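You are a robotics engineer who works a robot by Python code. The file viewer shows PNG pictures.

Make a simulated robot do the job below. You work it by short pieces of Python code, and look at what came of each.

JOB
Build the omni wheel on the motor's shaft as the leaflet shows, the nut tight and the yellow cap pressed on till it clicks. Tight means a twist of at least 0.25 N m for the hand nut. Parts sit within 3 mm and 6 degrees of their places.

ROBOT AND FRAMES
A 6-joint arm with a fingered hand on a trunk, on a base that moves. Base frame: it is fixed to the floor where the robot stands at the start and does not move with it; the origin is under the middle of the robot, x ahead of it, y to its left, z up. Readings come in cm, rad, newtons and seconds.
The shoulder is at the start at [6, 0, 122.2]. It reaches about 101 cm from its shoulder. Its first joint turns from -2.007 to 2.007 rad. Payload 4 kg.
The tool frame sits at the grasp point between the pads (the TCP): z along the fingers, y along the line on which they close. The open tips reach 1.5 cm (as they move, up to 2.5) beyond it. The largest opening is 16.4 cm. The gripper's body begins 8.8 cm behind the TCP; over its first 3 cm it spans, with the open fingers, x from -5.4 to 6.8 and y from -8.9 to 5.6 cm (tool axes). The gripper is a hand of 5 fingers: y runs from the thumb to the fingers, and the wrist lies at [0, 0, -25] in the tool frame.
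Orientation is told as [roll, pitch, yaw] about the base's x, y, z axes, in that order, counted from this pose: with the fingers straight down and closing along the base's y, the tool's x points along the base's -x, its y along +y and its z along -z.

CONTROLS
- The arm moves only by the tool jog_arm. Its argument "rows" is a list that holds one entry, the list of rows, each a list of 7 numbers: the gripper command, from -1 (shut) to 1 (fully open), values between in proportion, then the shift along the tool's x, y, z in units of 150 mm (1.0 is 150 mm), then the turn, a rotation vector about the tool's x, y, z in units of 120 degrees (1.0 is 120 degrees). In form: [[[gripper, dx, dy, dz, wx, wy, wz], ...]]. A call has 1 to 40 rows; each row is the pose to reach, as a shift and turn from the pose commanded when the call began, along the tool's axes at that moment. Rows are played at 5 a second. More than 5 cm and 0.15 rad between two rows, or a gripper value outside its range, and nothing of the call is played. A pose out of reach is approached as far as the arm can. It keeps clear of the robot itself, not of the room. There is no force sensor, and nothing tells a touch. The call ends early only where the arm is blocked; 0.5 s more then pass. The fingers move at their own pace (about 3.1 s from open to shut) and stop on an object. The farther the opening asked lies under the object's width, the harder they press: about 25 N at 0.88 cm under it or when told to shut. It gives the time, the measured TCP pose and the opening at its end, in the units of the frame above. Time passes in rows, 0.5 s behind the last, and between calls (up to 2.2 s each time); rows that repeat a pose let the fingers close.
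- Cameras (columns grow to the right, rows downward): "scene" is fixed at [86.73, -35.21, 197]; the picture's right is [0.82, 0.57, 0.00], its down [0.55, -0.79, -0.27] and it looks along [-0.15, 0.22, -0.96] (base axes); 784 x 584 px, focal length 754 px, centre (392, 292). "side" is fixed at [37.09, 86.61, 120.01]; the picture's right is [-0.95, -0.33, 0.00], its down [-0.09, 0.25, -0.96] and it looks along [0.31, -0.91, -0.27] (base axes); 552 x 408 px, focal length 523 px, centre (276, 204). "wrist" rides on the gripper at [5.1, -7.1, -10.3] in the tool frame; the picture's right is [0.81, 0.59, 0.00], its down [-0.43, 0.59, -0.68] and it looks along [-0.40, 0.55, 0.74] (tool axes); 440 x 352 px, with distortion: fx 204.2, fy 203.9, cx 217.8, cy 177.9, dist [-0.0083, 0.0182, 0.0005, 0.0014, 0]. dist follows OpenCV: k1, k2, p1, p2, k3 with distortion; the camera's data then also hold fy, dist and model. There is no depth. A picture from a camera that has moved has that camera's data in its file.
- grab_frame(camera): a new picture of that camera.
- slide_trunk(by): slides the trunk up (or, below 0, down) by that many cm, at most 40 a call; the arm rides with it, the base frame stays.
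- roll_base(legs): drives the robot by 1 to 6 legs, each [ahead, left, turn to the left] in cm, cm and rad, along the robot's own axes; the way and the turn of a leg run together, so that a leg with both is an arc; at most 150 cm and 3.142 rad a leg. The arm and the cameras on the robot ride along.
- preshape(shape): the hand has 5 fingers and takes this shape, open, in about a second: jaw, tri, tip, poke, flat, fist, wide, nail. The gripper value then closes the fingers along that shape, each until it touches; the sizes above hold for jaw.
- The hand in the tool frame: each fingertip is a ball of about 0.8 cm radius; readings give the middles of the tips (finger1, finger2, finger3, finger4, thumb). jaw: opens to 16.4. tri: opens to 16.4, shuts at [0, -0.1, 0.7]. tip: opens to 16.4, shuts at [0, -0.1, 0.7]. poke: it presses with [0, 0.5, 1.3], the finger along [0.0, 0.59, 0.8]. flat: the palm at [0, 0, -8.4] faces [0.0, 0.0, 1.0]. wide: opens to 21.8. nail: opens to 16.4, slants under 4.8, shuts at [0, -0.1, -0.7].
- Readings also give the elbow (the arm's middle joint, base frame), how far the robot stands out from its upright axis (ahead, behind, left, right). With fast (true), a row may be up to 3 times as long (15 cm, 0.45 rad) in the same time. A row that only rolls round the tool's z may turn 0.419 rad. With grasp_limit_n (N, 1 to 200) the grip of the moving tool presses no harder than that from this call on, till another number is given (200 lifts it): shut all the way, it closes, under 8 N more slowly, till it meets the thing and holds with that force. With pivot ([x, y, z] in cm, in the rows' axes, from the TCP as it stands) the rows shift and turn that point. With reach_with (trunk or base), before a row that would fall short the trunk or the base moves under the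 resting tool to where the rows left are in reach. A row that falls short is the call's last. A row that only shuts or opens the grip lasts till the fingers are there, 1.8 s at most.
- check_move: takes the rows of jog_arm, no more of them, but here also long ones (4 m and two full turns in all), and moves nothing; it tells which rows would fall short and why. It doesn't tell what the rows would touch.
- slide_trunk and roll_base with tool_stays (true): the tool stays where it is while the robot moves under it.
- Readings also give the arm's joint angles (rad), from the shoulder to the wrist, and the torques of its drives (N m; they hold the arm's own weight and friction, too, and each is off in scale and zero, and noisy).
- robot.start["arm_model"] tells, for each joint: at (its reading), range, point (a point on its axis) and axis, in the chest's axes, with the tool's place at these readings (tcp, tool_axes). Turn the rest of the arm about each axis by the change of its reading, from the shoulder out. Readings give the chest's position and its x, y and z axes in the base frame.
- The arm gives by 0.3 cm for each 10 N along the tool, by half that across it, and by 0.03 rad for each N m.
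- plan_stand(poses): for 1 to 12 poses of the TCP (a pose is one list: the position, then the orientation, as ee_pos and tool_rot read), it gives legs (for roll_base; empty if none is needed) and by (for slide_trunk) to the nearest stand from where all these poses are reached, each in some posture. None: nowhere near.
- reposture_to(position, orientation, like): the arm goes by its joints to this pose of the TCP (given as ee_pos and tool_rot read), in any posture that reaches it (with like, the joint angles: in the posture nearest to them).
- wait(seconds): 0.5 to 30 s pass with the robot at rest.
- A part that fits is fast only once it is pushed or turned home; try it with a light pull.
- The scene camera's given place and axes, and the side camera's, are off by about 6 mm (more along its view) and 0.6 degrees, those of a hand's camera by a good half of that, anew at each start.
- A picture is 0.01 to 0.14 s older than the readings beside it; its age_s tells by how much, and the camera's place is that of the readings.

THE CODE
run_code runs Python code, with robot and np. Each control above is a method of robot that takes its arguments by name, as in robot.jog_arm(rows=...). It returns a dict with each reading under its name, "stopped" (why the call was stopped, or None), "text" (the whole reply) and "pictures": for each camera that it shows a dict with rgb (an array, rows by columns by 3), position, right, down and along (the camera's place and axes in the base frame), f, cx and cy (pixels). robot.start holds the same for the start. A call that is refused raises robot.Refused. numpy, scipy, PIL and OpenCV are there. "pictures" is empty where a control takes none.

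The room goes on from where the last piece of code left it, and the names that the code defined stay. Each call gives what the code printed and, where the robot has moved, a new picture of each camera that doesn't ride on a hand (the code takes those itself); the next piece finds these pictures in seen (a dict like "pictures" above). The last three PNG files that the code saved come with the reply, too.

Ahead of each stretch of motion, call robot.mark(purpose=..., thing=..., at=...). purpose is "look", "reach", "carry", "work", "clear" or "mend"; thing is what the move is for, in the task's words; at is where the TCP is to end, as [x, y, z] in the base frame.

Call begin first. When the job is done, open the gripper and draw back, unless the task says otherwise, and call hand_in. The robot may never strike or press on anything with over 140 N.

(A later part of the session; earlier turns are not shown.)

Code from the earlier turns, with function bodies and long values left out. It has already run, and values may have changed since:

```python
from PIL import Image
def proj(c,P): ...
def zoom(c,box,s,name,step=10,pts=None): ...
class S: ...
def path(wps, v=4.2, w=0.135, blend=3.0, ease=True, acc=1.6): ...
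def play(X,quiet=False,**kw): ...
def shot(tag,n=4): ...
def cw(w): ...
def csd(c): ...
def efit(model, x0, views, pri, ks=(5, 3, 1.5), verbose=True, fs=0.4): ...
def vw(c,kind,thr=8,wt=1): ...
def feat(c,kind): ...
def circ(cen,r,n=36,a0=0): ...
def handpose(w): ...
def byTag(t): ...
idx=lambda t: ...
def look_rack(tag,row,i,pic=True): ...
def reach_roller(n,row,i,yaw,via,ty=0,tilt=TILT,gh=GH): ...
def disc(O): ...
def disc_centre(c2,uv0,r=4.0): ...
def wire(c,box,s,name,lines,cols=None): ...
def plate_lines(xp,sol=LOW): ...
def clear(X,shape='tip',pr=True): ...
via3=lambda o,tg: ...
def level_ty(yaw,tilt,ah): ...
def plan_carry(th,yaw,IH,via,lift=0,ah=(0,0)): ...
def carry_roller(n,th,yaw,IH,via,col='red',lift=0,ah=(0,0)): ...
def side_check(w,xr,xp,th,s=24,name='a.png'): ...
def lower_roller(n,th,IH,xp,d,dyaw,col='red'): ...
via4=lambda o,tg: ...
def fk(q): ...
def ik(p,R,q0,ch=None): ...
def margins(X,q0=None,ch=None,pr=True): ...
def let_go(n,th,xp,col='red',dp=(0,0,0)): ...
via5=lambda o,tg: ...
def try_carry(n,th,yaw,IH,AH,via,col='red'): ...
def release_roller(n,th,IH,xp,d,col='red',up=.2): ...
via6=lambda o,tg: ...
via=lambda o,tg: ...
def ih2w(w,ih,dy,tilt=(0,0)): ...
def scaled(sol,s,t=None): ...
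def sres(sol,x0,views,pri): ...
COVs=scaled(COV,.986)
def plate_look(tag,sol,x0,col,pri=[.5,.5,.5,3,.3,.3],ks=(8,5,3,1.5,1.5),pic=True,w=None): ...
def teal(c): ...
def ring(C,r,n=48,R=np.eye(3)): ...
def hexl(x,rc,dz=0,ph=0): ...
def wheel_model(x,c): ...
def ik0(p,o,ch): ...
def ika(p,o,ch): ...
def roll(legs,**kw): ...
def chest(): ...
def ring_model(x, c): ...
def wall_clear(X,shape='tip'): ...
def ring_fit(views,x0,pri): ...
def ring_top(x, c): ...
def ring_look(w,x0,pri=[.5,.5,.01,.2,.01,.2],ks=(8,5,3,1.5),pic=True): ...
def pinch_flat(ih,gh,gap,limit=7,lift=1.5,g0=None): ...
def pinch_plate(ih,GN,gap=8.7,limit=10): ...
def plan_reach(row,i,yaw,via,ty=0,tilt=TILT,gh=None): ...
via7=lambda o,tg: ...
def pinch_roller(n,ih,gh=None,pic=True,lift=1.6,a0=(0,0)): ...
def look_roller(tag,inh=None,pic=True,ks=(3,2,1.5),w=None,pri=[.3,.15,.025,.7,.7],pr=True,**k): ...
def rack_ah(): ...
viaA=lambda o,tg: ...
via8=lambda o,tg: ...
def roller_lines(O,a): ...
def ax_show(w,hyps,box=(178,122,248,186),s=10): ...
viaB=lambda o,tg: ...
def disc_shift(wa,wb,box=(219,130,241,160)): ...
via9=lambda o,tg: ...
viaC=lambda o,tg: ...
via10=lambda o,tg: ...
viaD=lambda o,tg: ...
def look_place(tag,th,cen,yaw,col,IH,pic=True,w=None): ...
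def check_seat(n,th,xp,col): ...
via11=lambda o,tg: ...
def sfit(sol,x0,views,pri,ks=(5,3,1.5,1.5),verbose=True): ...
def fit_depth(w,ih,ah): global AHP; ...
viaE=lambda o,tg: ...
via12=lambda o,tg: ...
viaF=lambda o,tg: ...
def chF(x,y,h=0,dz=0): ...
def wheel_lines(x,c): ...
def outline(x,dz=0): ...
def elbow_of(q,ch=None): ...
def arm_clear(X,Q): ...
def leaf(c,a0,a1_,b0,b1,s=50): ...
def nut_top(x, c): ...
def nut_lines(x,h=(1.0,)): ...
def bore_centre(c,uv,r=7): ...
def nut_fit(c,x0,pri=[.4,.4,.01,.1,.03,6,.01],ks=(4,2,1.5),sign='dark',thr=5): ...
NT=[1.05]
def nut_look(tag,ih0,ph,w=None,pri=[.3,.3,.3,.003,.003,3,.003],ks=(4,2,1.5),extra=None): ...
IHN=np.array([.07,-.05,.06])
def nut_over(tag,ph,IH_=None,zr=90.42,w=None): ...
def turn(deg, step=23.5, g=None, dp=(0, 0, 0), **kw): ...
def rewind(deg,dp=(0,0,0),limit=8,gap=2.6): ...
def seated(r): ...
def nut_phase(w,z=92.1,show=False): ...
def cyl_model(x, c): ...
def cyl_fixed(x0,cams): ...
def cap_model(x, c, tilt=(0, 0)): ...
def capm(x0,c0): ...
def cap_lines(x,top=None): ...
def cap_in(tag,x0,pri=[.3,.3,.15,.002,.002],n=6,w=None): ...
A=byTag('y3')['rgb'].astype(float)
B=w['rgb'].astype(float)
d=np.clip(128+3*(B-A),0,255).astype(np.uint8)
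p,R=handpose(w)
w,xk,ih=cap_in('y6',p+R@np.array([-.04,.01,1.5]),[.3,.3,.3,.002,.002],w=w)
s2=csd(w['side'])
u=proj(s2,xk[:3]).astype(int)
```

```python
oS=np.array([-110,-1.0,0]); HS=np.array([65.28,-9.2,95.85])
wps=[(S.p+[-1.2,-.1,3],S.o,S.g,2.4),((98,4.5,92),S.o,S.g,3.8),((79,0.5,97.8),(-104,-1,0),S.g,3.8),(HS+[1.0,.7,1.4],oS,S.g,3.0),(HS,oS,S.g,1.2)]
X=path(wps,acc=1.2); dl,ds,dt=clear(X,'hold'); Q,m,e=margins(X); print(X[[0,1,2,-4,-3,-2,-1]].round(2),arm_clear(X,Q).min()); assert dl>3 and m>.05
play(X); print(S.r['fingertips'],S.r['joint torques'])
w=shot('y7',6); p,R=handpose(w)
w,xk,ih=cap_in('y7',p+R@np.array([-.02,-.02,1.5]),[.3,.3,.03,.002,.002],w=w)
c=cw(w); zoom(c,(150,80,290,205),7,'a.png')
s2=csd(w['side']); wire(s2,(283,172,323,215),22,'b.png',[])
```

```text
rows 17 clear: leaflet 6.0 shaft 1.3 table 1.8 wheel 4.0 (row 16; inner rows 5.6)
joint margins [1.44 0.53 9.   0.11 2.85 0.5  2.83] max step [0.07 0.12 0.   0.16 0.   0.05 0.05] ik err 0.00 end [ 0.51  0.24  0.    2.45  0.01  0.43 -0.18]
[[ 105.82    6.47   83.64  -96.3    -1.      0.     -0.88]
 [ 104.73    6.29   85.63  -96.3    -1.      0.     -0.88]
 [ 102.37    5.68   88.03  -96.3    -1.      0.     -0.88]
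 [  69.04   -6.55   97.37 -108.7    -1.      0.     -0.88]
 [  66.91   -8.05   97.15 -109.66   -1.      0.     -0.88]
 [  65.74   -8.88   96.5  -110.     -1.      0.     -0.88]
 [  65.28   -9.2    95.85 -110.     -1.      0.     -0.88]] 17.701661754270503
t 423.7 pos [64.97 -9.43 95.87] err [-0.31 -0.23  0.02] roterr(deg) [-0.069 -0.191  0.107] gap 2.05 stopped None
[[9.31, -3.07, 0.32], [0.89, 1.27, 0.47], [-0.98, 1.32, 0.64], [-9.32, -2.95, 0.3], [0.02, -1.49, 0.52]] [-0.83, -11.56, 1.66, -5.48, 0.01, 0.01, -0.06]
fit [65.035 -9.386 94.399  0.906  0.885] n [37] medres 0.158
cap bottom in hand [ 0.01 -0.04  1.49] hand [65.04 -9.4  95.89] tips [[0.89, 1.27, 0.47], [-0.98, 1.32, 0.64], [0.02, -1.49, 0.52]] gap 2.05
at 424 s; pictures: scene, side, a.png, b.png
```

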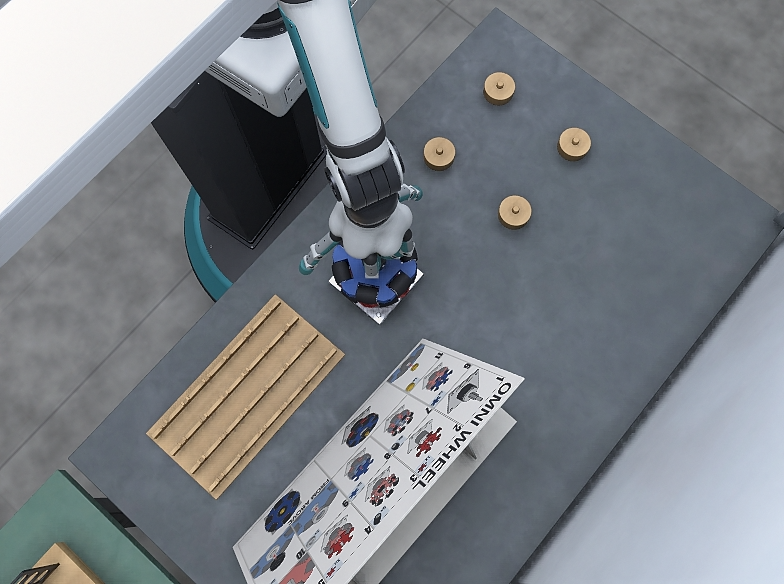

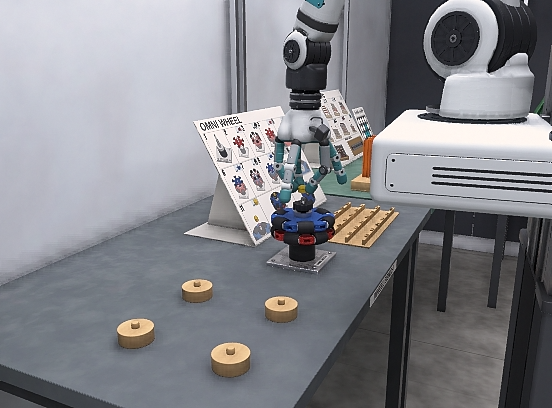

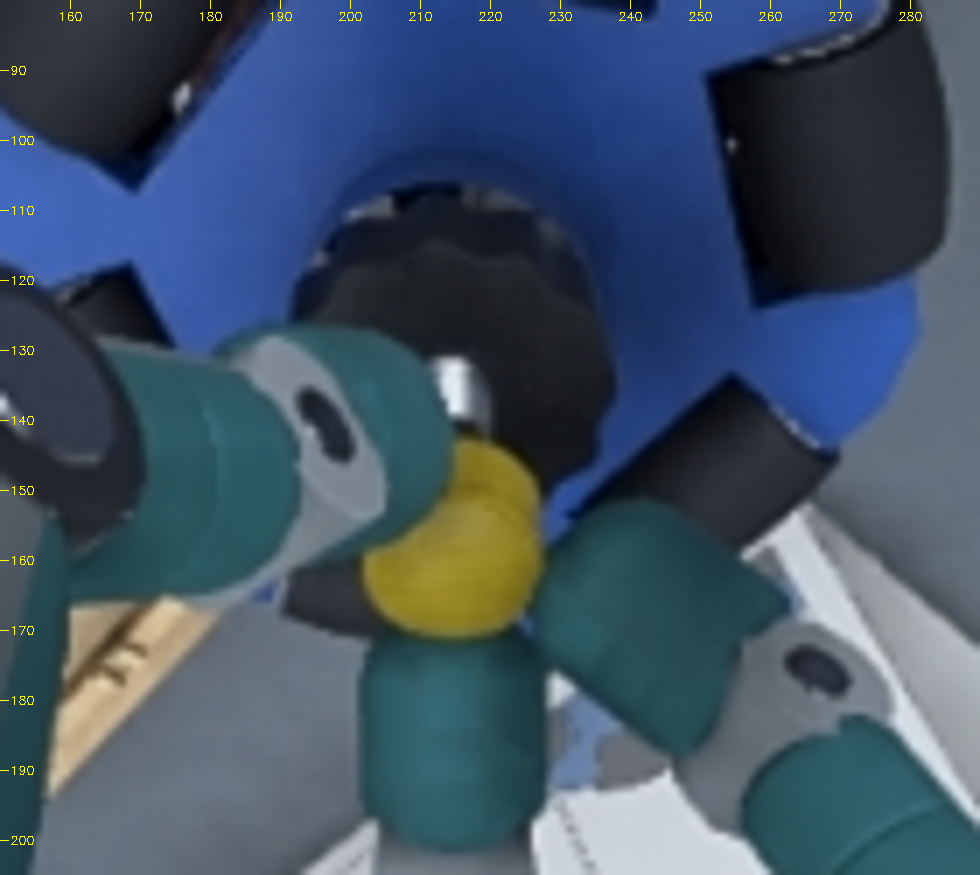

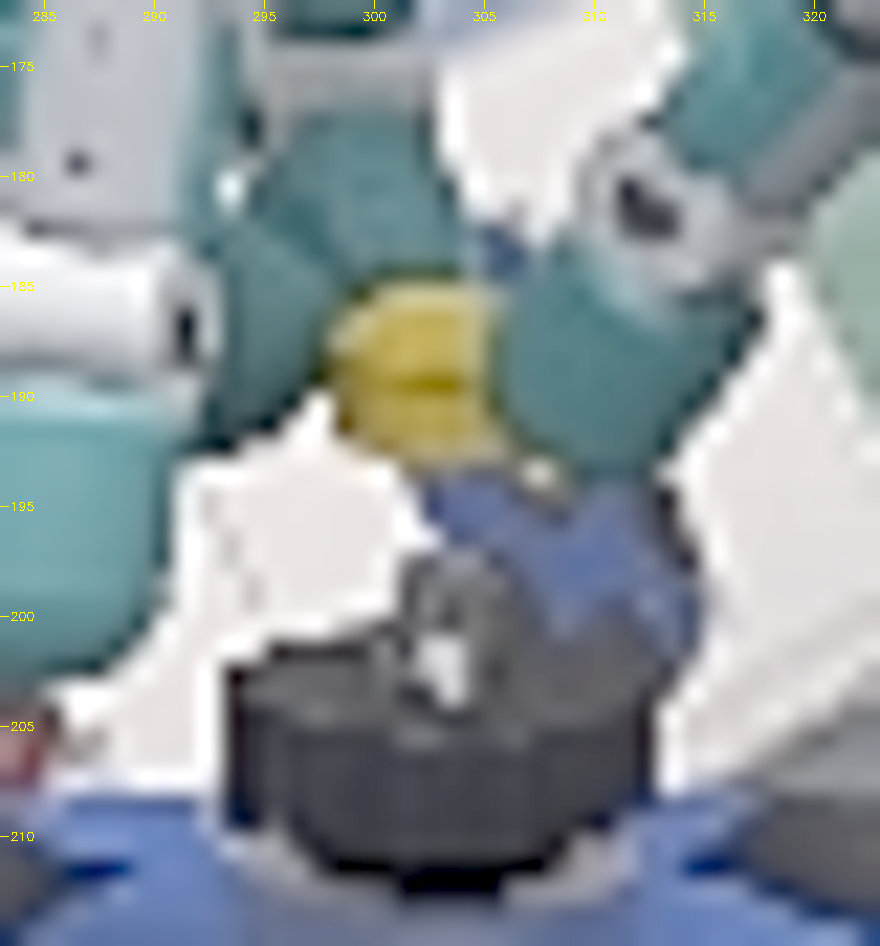

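```python
print(NT,IHN)
xcv,pp=sfit(COVs,[65.05,-9.55,89.45,22.4,0,0],[vw(c,'blue')],[.5,.5,.03,3,.03,.03],ks=(4,2,1.5,1.5),verbose=False); print('cover',xcv.round(2))
xcv2,pp=sfit(COVs,[65.05,-9.55,89.45,22.4,0,0],[vw(c,'blue')],[.5,.5,.3,3,.03,.03],ks=(4,2,1.5,1.5),verbose=False); print('cover z free',xcv2.round(2))
xn=np.array([*xcv[:2],92.1,1.9,.075,9.8,.535])
L=nut_lines(xn,(1.05,))+cap_lines(xk)+[np.vstack([circ([*xcv[:2],z],.5,40)[0]]*2)[:41] for z in(92.1,93.1)]
wire(c,(180,95,250,180),12,'a.png',L)
wire(s2,(288,180,318,215),28,'b.png',L)
```

```text
[1.05] [ 0.07 -0.05  0.06]
cover [65.04 -9.5  89.45 22.31  0.    0.  ]
cover z free [65.03 -9.48 89.51 22.25  0.    0.  ]
at 424 s; pictures: a.png, b.png
```

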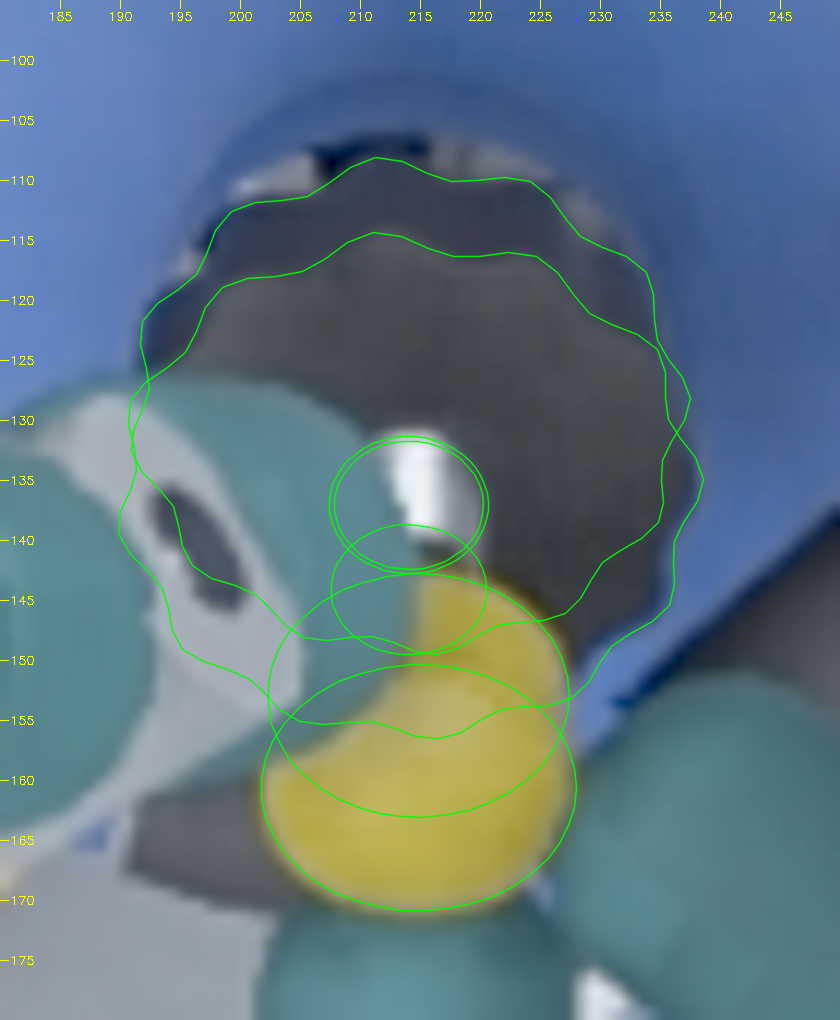

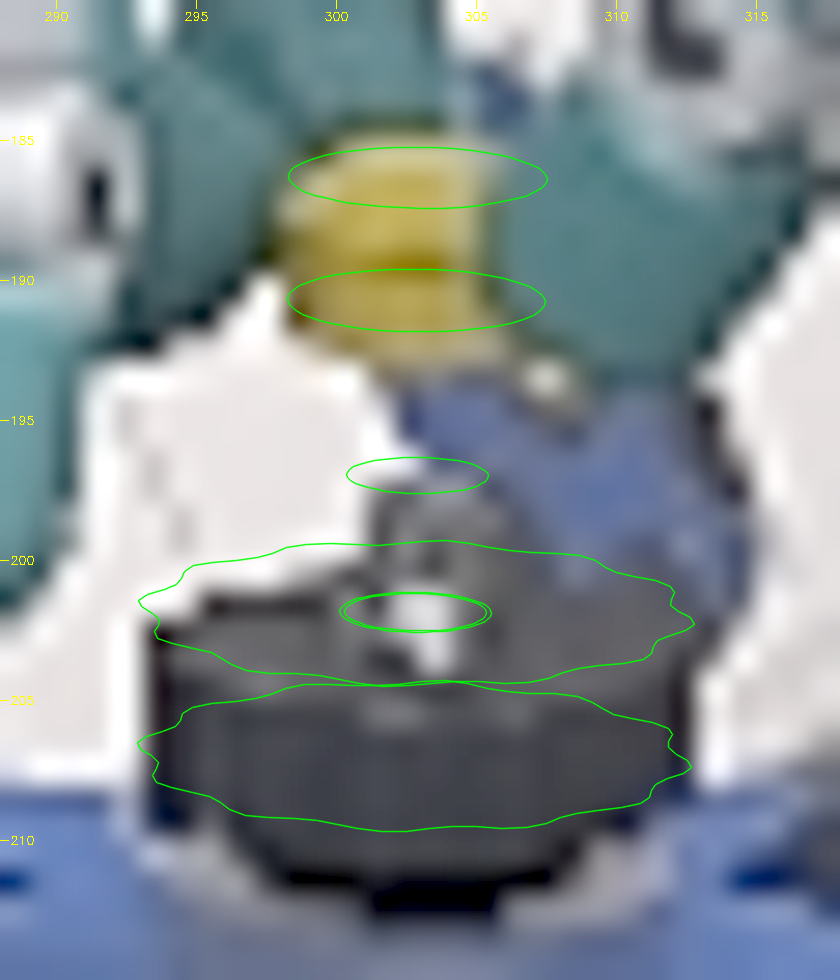

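```python
def cap_over(tag,zh=1.49,zp=.03,w=None):
    w=w or shot(tag,6); c=cw(w); p,R=handpose(w)
    x0=np.array([*(p+R@np.array([0,-.03,zh])),.905,.885])
    xk,E=efit(capm(x0,c),x0,[vw(c,'yellow',5)],[.3,.3,zp,.002,.002],ks=(3,2,1.5),verbose=False); ih=R.T@(xk[:3]-p)
    xcv,pp=sfit(COVs,[65.05,-9.55,89.45,22.4,0,0],[vw(c,'blue')],[.5,.5,.03,3,.03,.03],ks=(4,2,1.5,1.5),verbose=False)
    print('cap',xk[:3].round(2),'in hand',ih.round(2),'hand',p.round(2),'cover',xcv[[0,1,3]].round(2),'cover-cap',(xcv[:2]-xk[:2]).round(2))
    print('tips',w['tips'][[1,2,4]].tolist(),'gap',S.r['finger_gap'],'tau',S.r['joint torques'])
    xn=np.array([*xcv[:2],92.1,1.9,.075,9.8,.5])
    L=nut_lines(xn,())+cap_lines(xk)
    wire(c,(180,105,250,185),12,'a.png',L)
    s2=csd(w['side']); wire(s2,(288,180,318,215),28,'b.png',[])
    return w,xk,ih,xcv
play(np.array([np.r_[65.22,-9.19,95.4,S.o,S.g],np.r_[65.19,-9.18,95.0,S.o,S.g]]))
w,xk,ih,xcv=cap_over('y8')
```

```text
t 424.5 pos [65.07 -9.43 94.88] err [-0.12 -0.25 -0.12] roterr(deg) [-0.123 -0.171  0.107] gap 2.04 stopped None
cap [65.04 -9.4  93.47] in hand [ 0.01 -0.03  1.49] hand [65.05 -9.41 94.96] cover [65.15 -9.48 22.3 ] cover-cap [ 0.1  -0.08]
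tips [[1.01, 1.3, 0.61], [-0.81, 1.25, 0.5], [0.02, -1.49, 0.52]] gap 2.04 tau [-0.81, -12.74, 1.92, -4.33, 0.07, 0.06, -0.01]
at 424 s; pictures: scene, side, a.png, b.png
```

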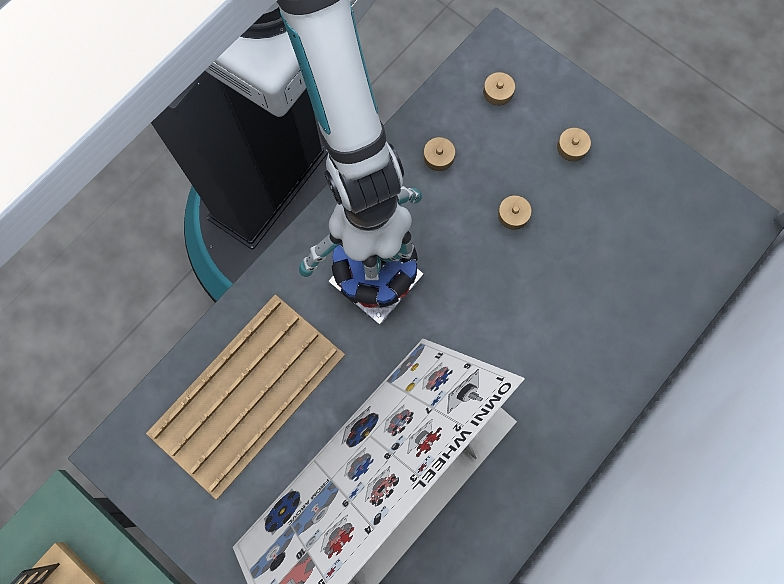

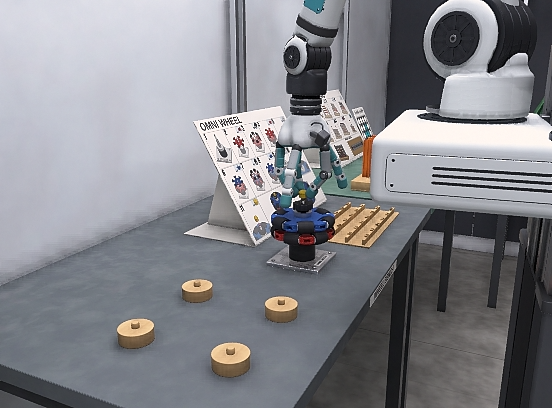

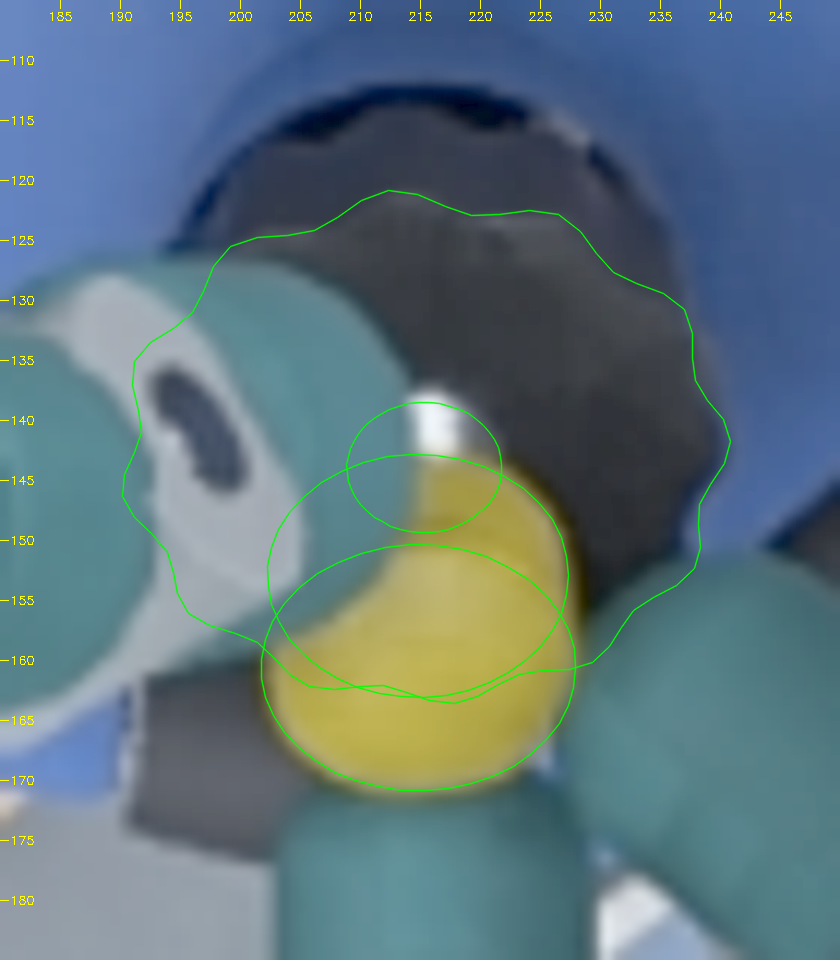

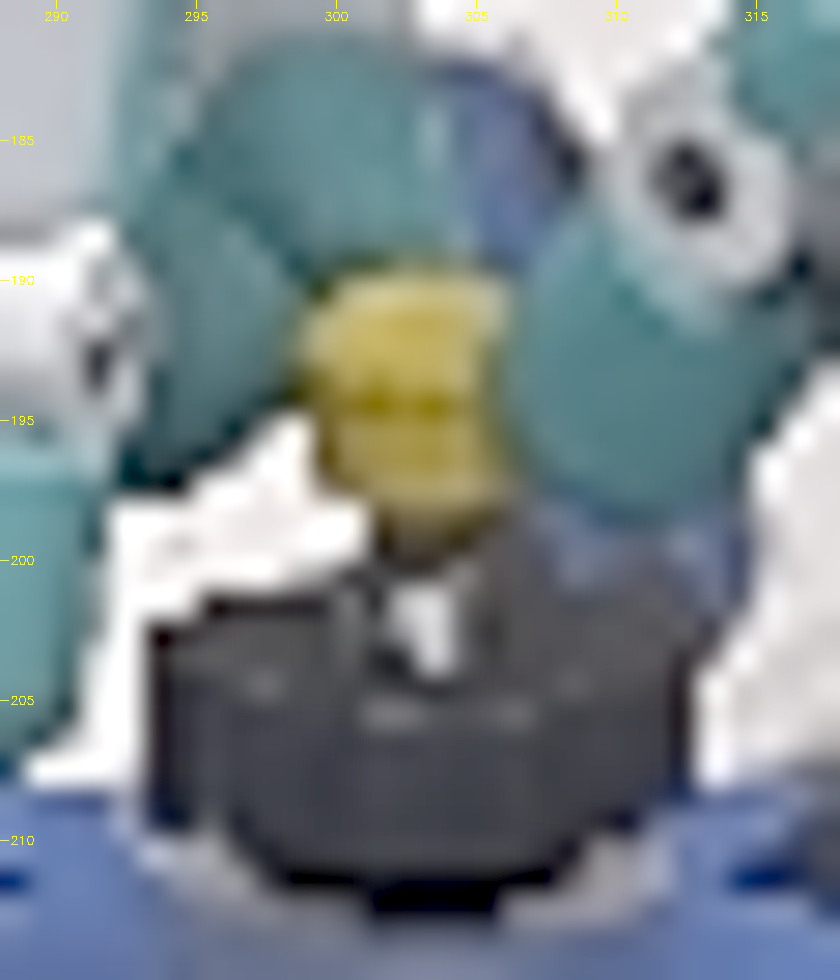

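```python
play(np.array([np.r_[65.27,-9.23,94.88,S.o,S.g],np.r_[65.27,-9.23,94.7,S.o,S.g],np.r_[65.27,-9.23,94.5,S.o,S.g]]))
w,xk,ih,xcv=cap_over('y9')
```

```text
t 425.4 pos [65.03 -9.63 94.43] err [-0.24 -0.4  -0.07] roterr(deg) [-0.099  0.064 -0.008] gap 1.91 stopped None
cap [65.02 -9.52 92.93] in hand [ 0.04 -0.06  1.49] hand [65.04 -9.56 94.43] cover [65.06 -9.52 22.21] cover-cap [ 0.05 -0.01]
tips [[0.89, 1.27, 0.61], [-0.88, 1.33, 0.52], [0.02, -1.49, 0.52]] gap 1.91 tau [-0.47, -12.68, 1.63, -4.94, 0.06, -0.19, -0.11]
at 425 s; pictures: scene, side, a.png, b.png
```

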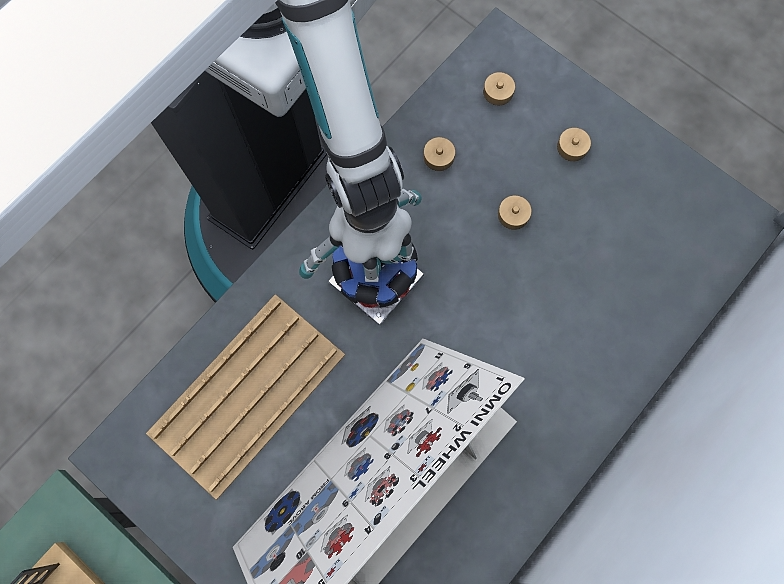

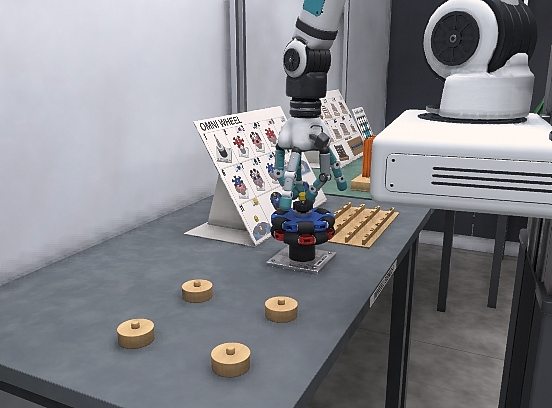

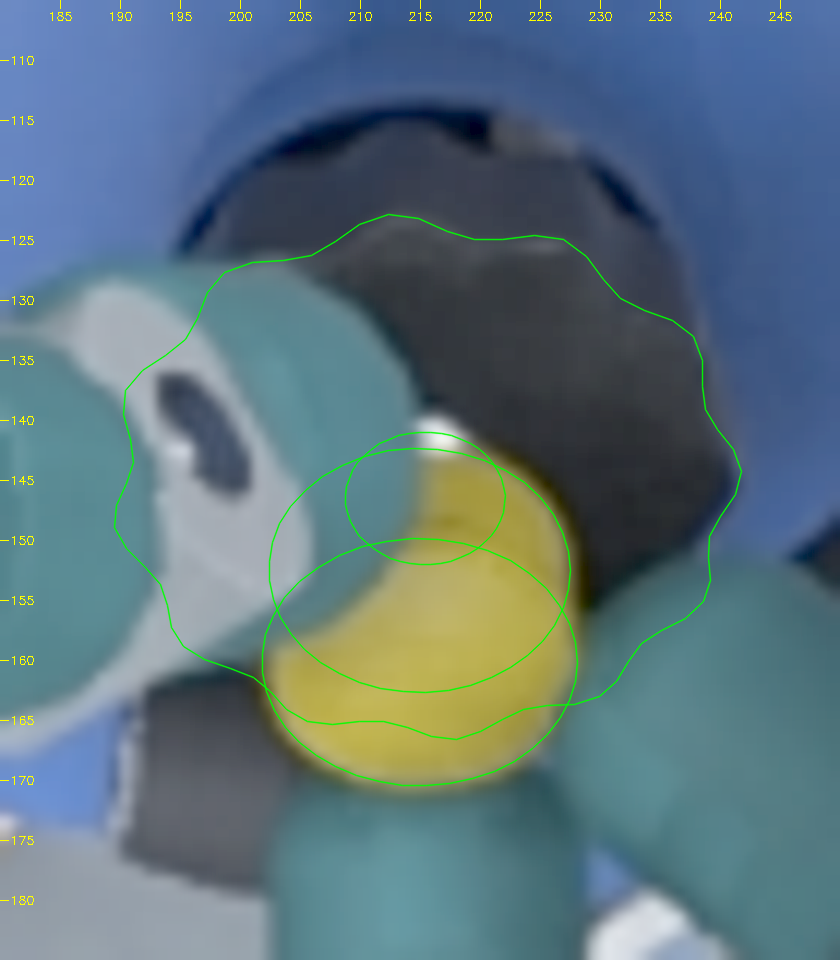

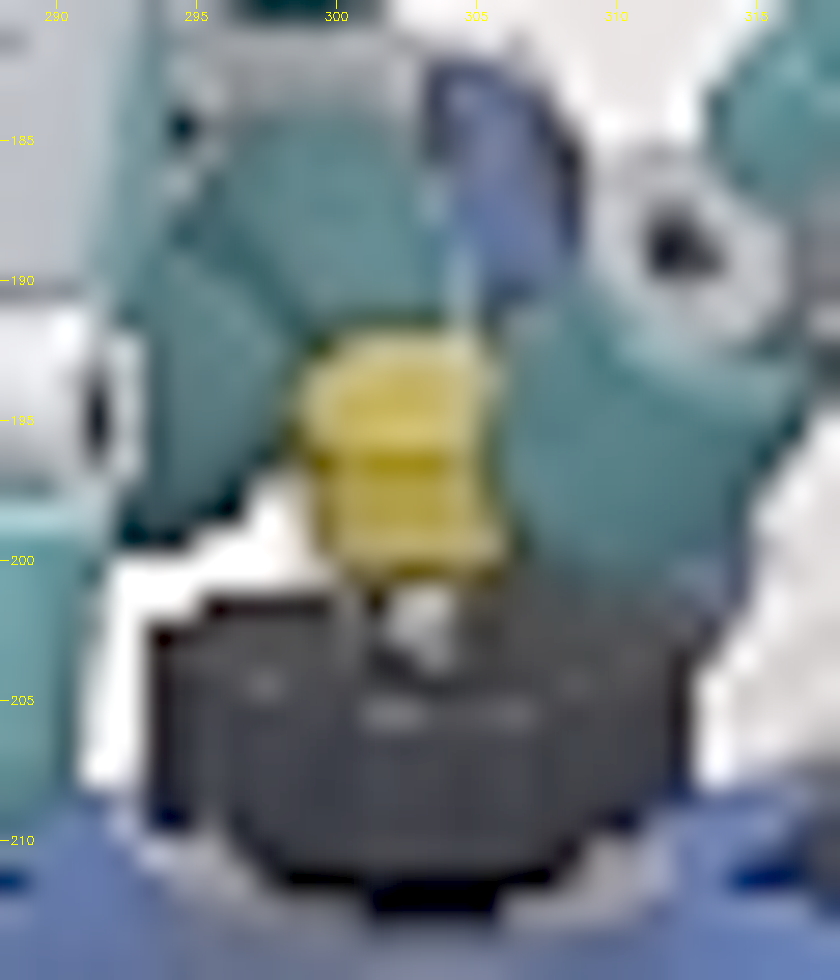

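```python
robot.mark(purpose='work',thing='yellow cap',at=[65.05,-9.55,93.7])
play(np.array([np.r_[65.28,-9.23,94.3,S.o,S.g],np.r_[65.28,-9.23,94.1,S.o,S.g]]))
w,xk,ih,xcv=cap_over('y10')
```

```text
t 426.1 pos [65.   -9.62 94.16] err [-0.28 -0.39  0.06] roterr(deg) [-0.157 -0.098  0.164] gap 1.9 stopped None
cap [65.03 -9.49 92.76] in hand [ 0.05 -0.06  1.38] hand [65.05 -9.54 94.14] cover [65.04 -9.5  22.34] cover-cap [ 0.01 -0.02]
tips [[0.89, 1.27, 0.61], [-0.88, 1.33, 0.52], [0.02, -1.49, 0.52]] gap 1.9 tau [-1.18, -11.98, 1.82, -4.39, 0.04, -0.18, -0.01]
at 426 s; pictures: scene, side, a.png, b.png
```

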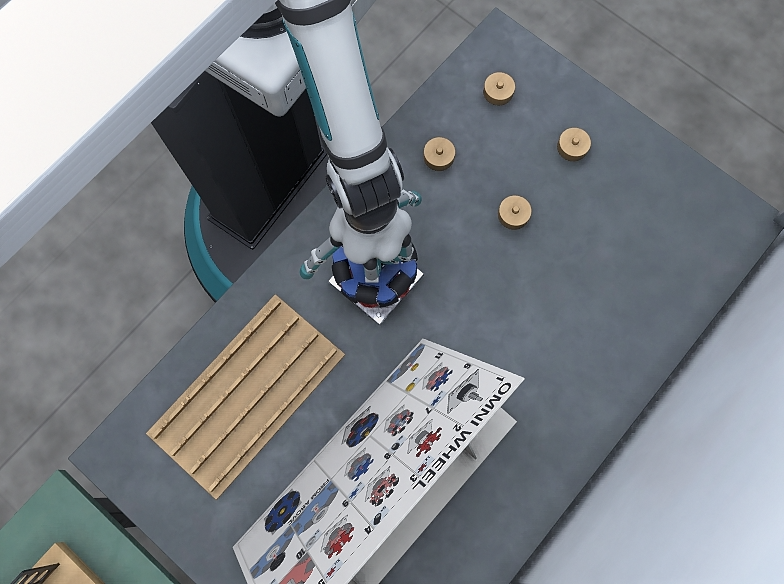

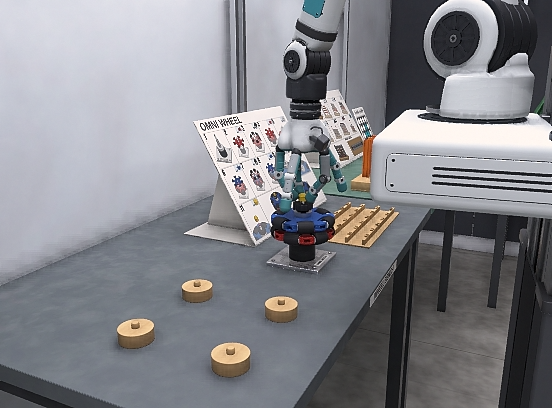

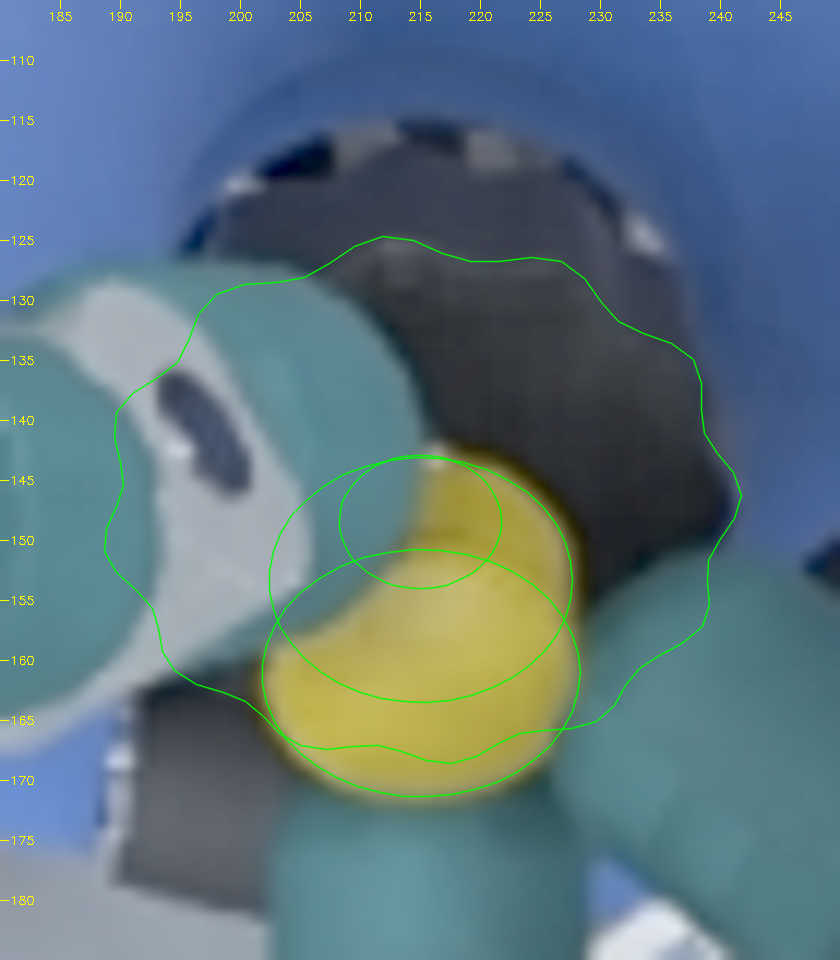

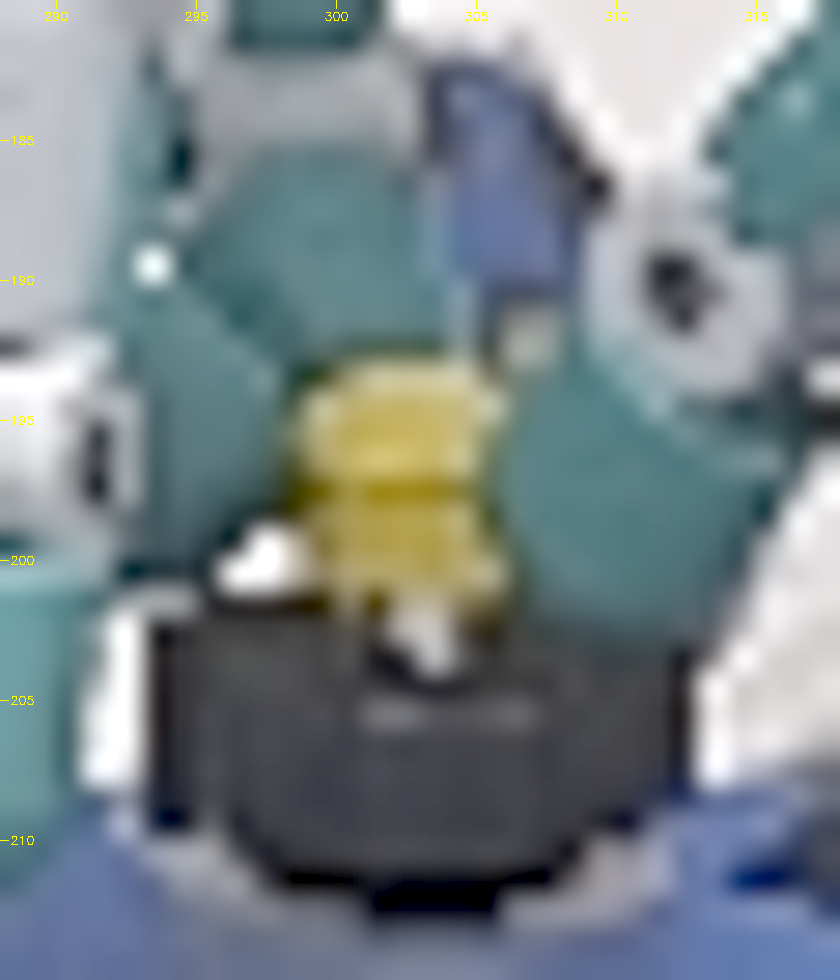

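```python
def sidez(w):
    s=w['side']; F=feat(s,'yellow'); pr=F[184:212,301:305].mean(1); pr=np.clip(pr-pr[-3:].mean(),0,None)
    g=s['rgb'][184:212,301:305].astype(float).mean(1)
    r=g[:,0]-g[:,2]; thr=25; idx=np.where(r>thr)[0]; i0,i1=idx[0],idx[-1]
    t=184.5+i0-(r[i0]-thr)/(r[i0]-r[i0-1]); b=184.5+i1+(r[i1]-thr)/(r[i1]-r[i1+1])
    return round(t,2),round(b,2),round((pr*(np.arange(28)+184.5)).sum()/pr.sum(),2)
play(np.array([np.r_[S.p,S.o,S.g]]*2+[np.r_[S.p+[0,0,-z],S.o,S.g] for z in(.15,.3,.45)]),grasp_limit_n=16)
w,xk,ih,xcv=cap_over('y11',zh=1.35,zp=.1)
for t in('y8','y9','y10','y11'): print(t,sidez(byTag(t)))
```

```text
t 427.3 pos [65.1  -9.61 93.82] err [-0.18 -0.38  0.17] roterr(deg) [-0.177 -0.152  0.164] gap 1.94 stopped None
cap [65.04 -9.49 92.55] in hand [ 0.05 -0.11  1.24] hand [65.1  -9.56 93.79] cover [65.1  -9.52 22.33] cover-cap [ 0.07 -0.04]
tips [[0.73, 1.23, 0.52], [-0.84, 1.16, 0.5], [0.11, -1.39, 0.41]] gap 1.94 tau [-0.34, -10.29, 1.84, -4.28, -0.08, -0.55, -0.07]
y8 (np.float64(189.68), np.float64(198.88), np.float64(194.23))
y9 (np.float64(191.97), np.float64(201.14), np.float64(196.51))
y10 (np.float64(192.96), np.float64(202.06), np.float64(197.4))
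y11 (np.float64(193.71), np.float64(202.41), np.float64(197.94))
at 427 s; pictures: scene, side, a.png, b.png
```

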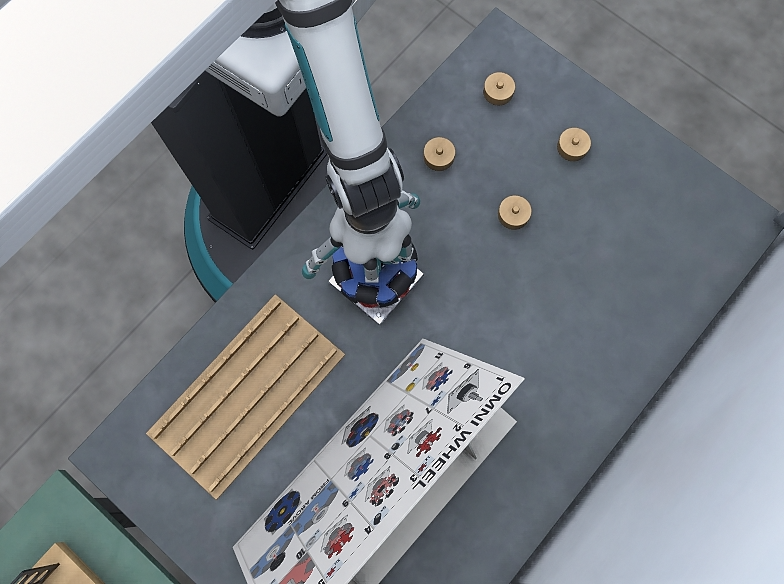

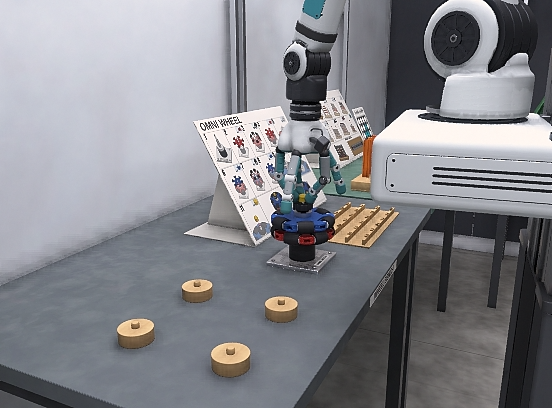

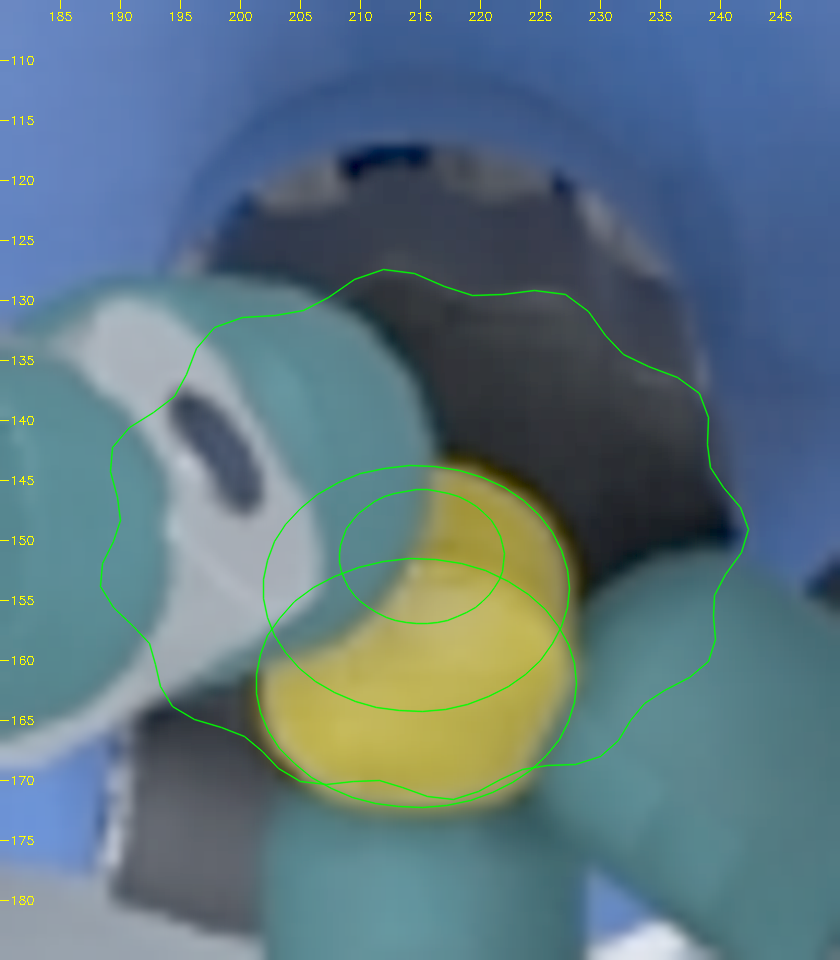

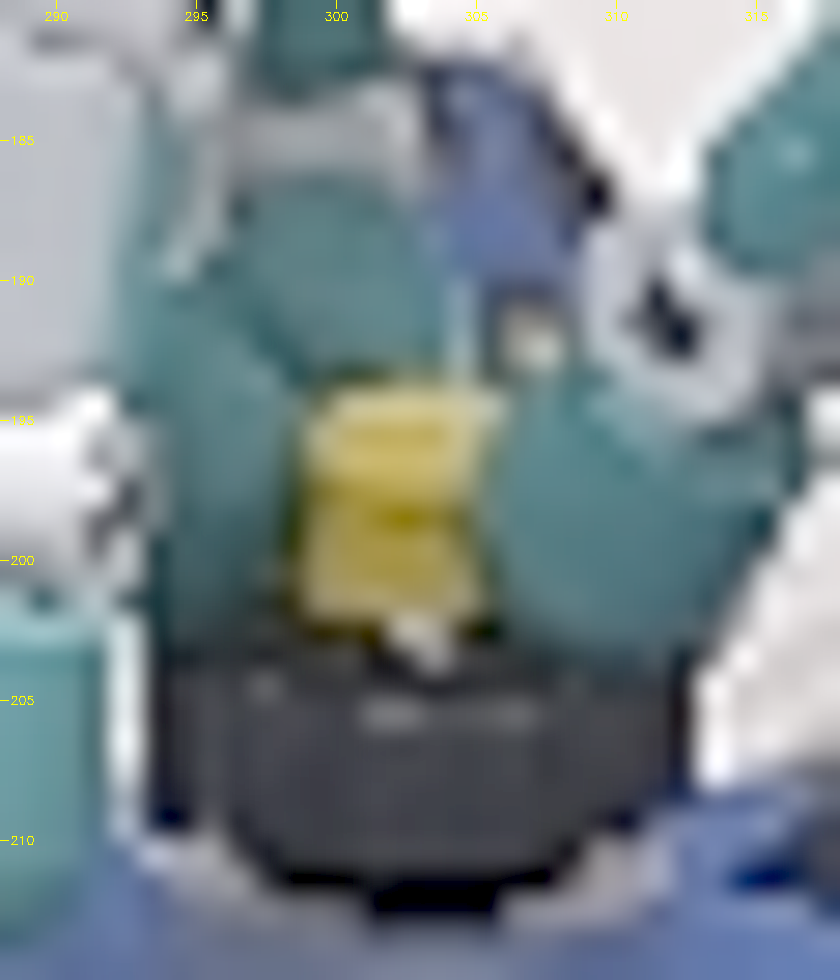

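```python
play(np.array([np.r_[S.p+[0,0,-z],S.o,S.g] for z in(.13,.26,.4)]),grasp_limit_n=20)
w,xk,ih,xcv=cap_over('y12',zh=1.2,zp=.1)
for t in('y10','y11','y12'): print(t,sidez(byTag(t)))
```

```text
t 428.2 pos [65.02 -9.47 93.77] err [-0.26 -0.24  0.52] roterr(deg) [-0.285 -0.113  0.164] gap 1.95 stopped None
cap [65.   -9.41 92.63] in hand [ 0.01 -0.12  1.14] hand [65.09 -9.45 93.77] cover [65.07 -9.47 22.32] cover-cap [ 0.07 -0.06]
tips [[0.76, 1.13, 0.49], [-0.9, 1.06, 0.46], [0.11, -1.39, 0.41]] gap 1.95 tau [-1.11, -8.4, 1.76, -2.82, 0.01, -0.63, -0.01]
y10 (np.float64(192.96), np.float64(202.06), np.float64(197.4))
y11 (np.float64(193.71), np.float64(202.41), np.float64(197.94))
y12 (np.float64(193.85), np.float64(202.37), np.float64(198.02))
at 428 s; pictures: scene, side, a.png, b.png
```

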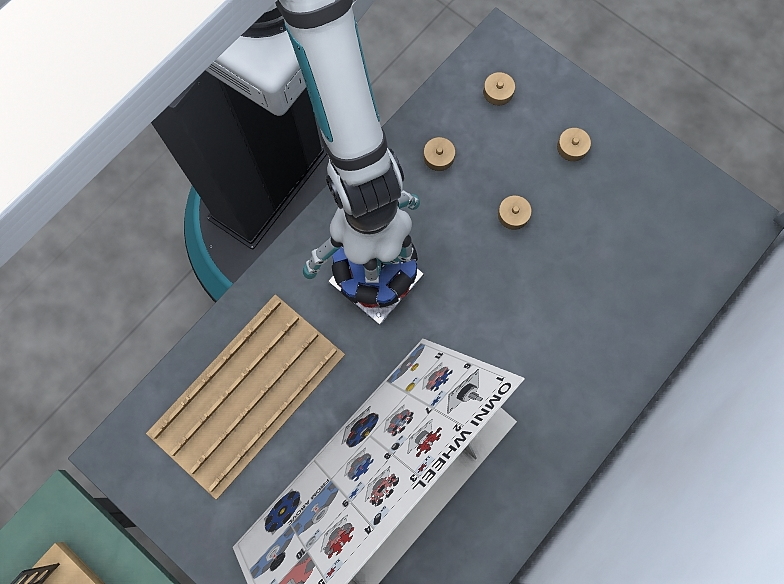

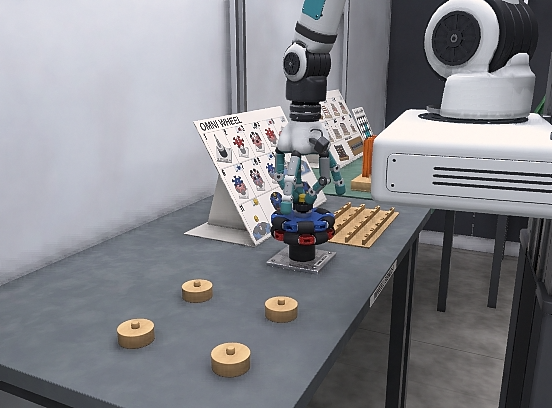

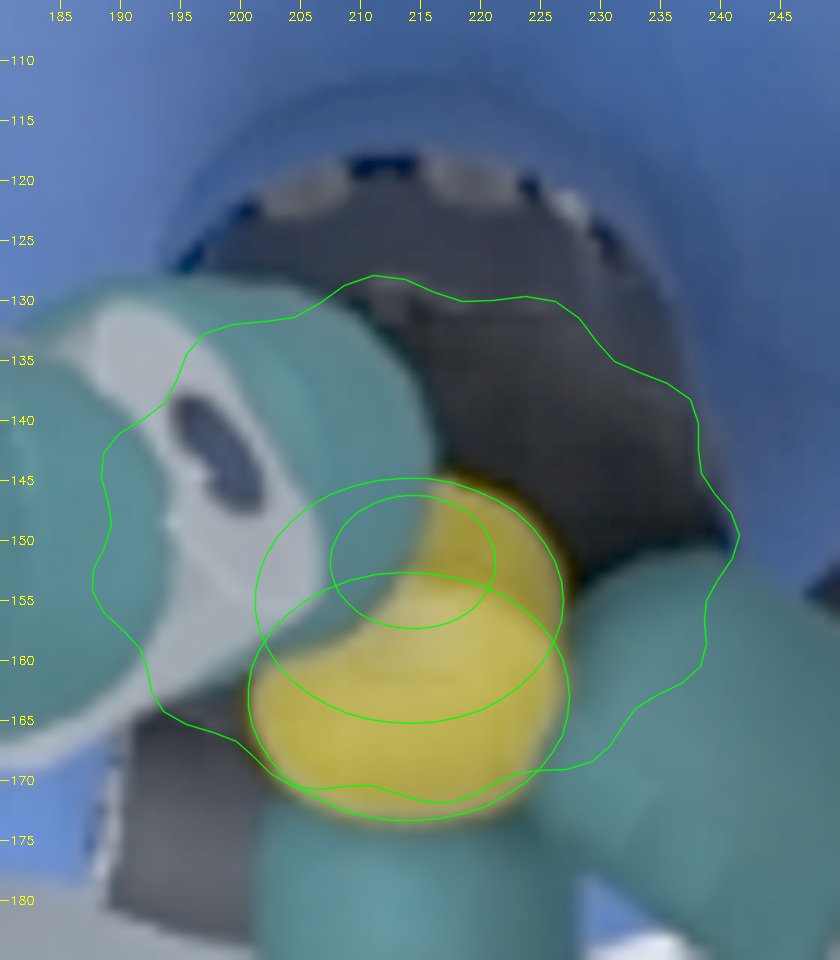

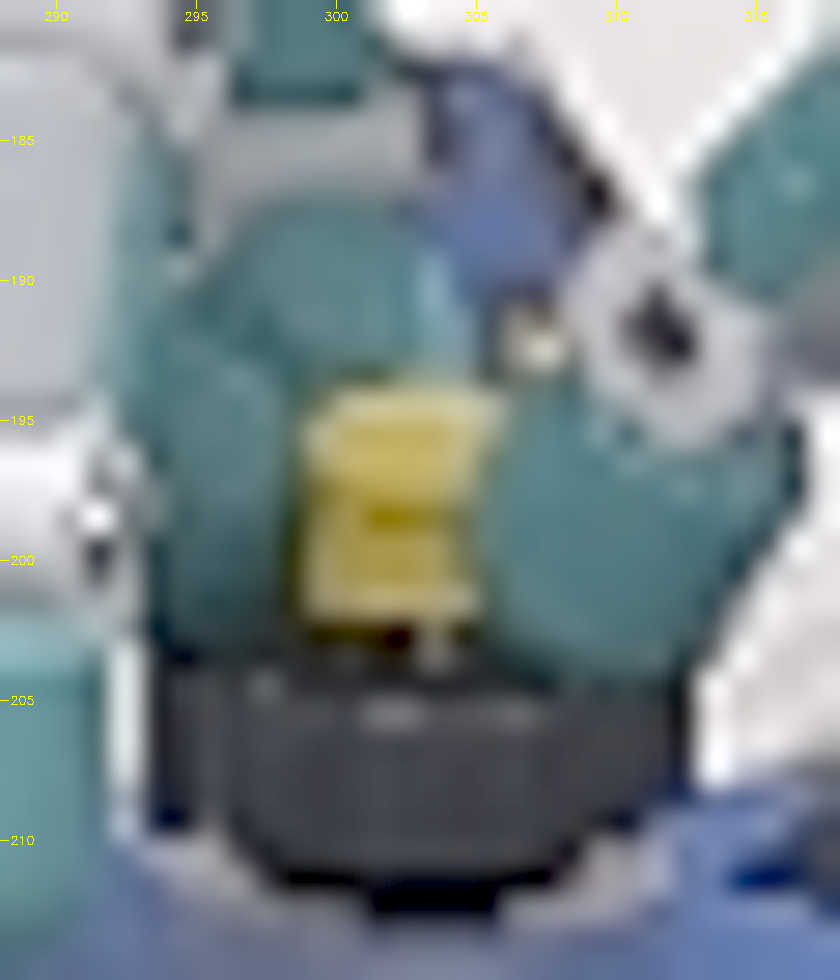

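```python
play(np.array([np.r_[S.p+[0,0,-z],S.o,S.g] for z in(.13,.26,.4)]),grasp_limit_n=25)
w,xk,ih,xcv=cap_over('y13',zh=1.1,zp=.1)
for t in('y11','y12','y13'): print(t,sidez(byTag(t)))
```

```text
t 428.9 pos [64.94 -9.57 93.62] err [-0.34 -0.34  0.77] roterr(deg) [-0.285 -0.113  0.164] gap 2.04 stopped None
cap [64.97 -9.42 92.7 ] in hand [ 0.04 -0.12  0.91] hand [65.05 -9.49 93.61] cover [65.04 -9.5  22.35] cover-cap [ 0.07 -0.08]
tips [[0.81, 0.98, 0.39], [-0.8, 1.08, 0.42], [-0.02, -1.36, 0.43]] gap 2.04 tau [-0.07, -6.24, 1.9, -2.92, -0.06, -0.99, -0.18]
y11 (np.float64(193.71), np.float64(202.41), np.float64(197.94))
y12 (np.float64(193.85), np.float64(202.37), np.float64(198.02))
y13 (np.float64(193.78), np.float64(202.43), np.float64(197.92))
at 429 s; pictures: scene, side, a.png, b.png
```

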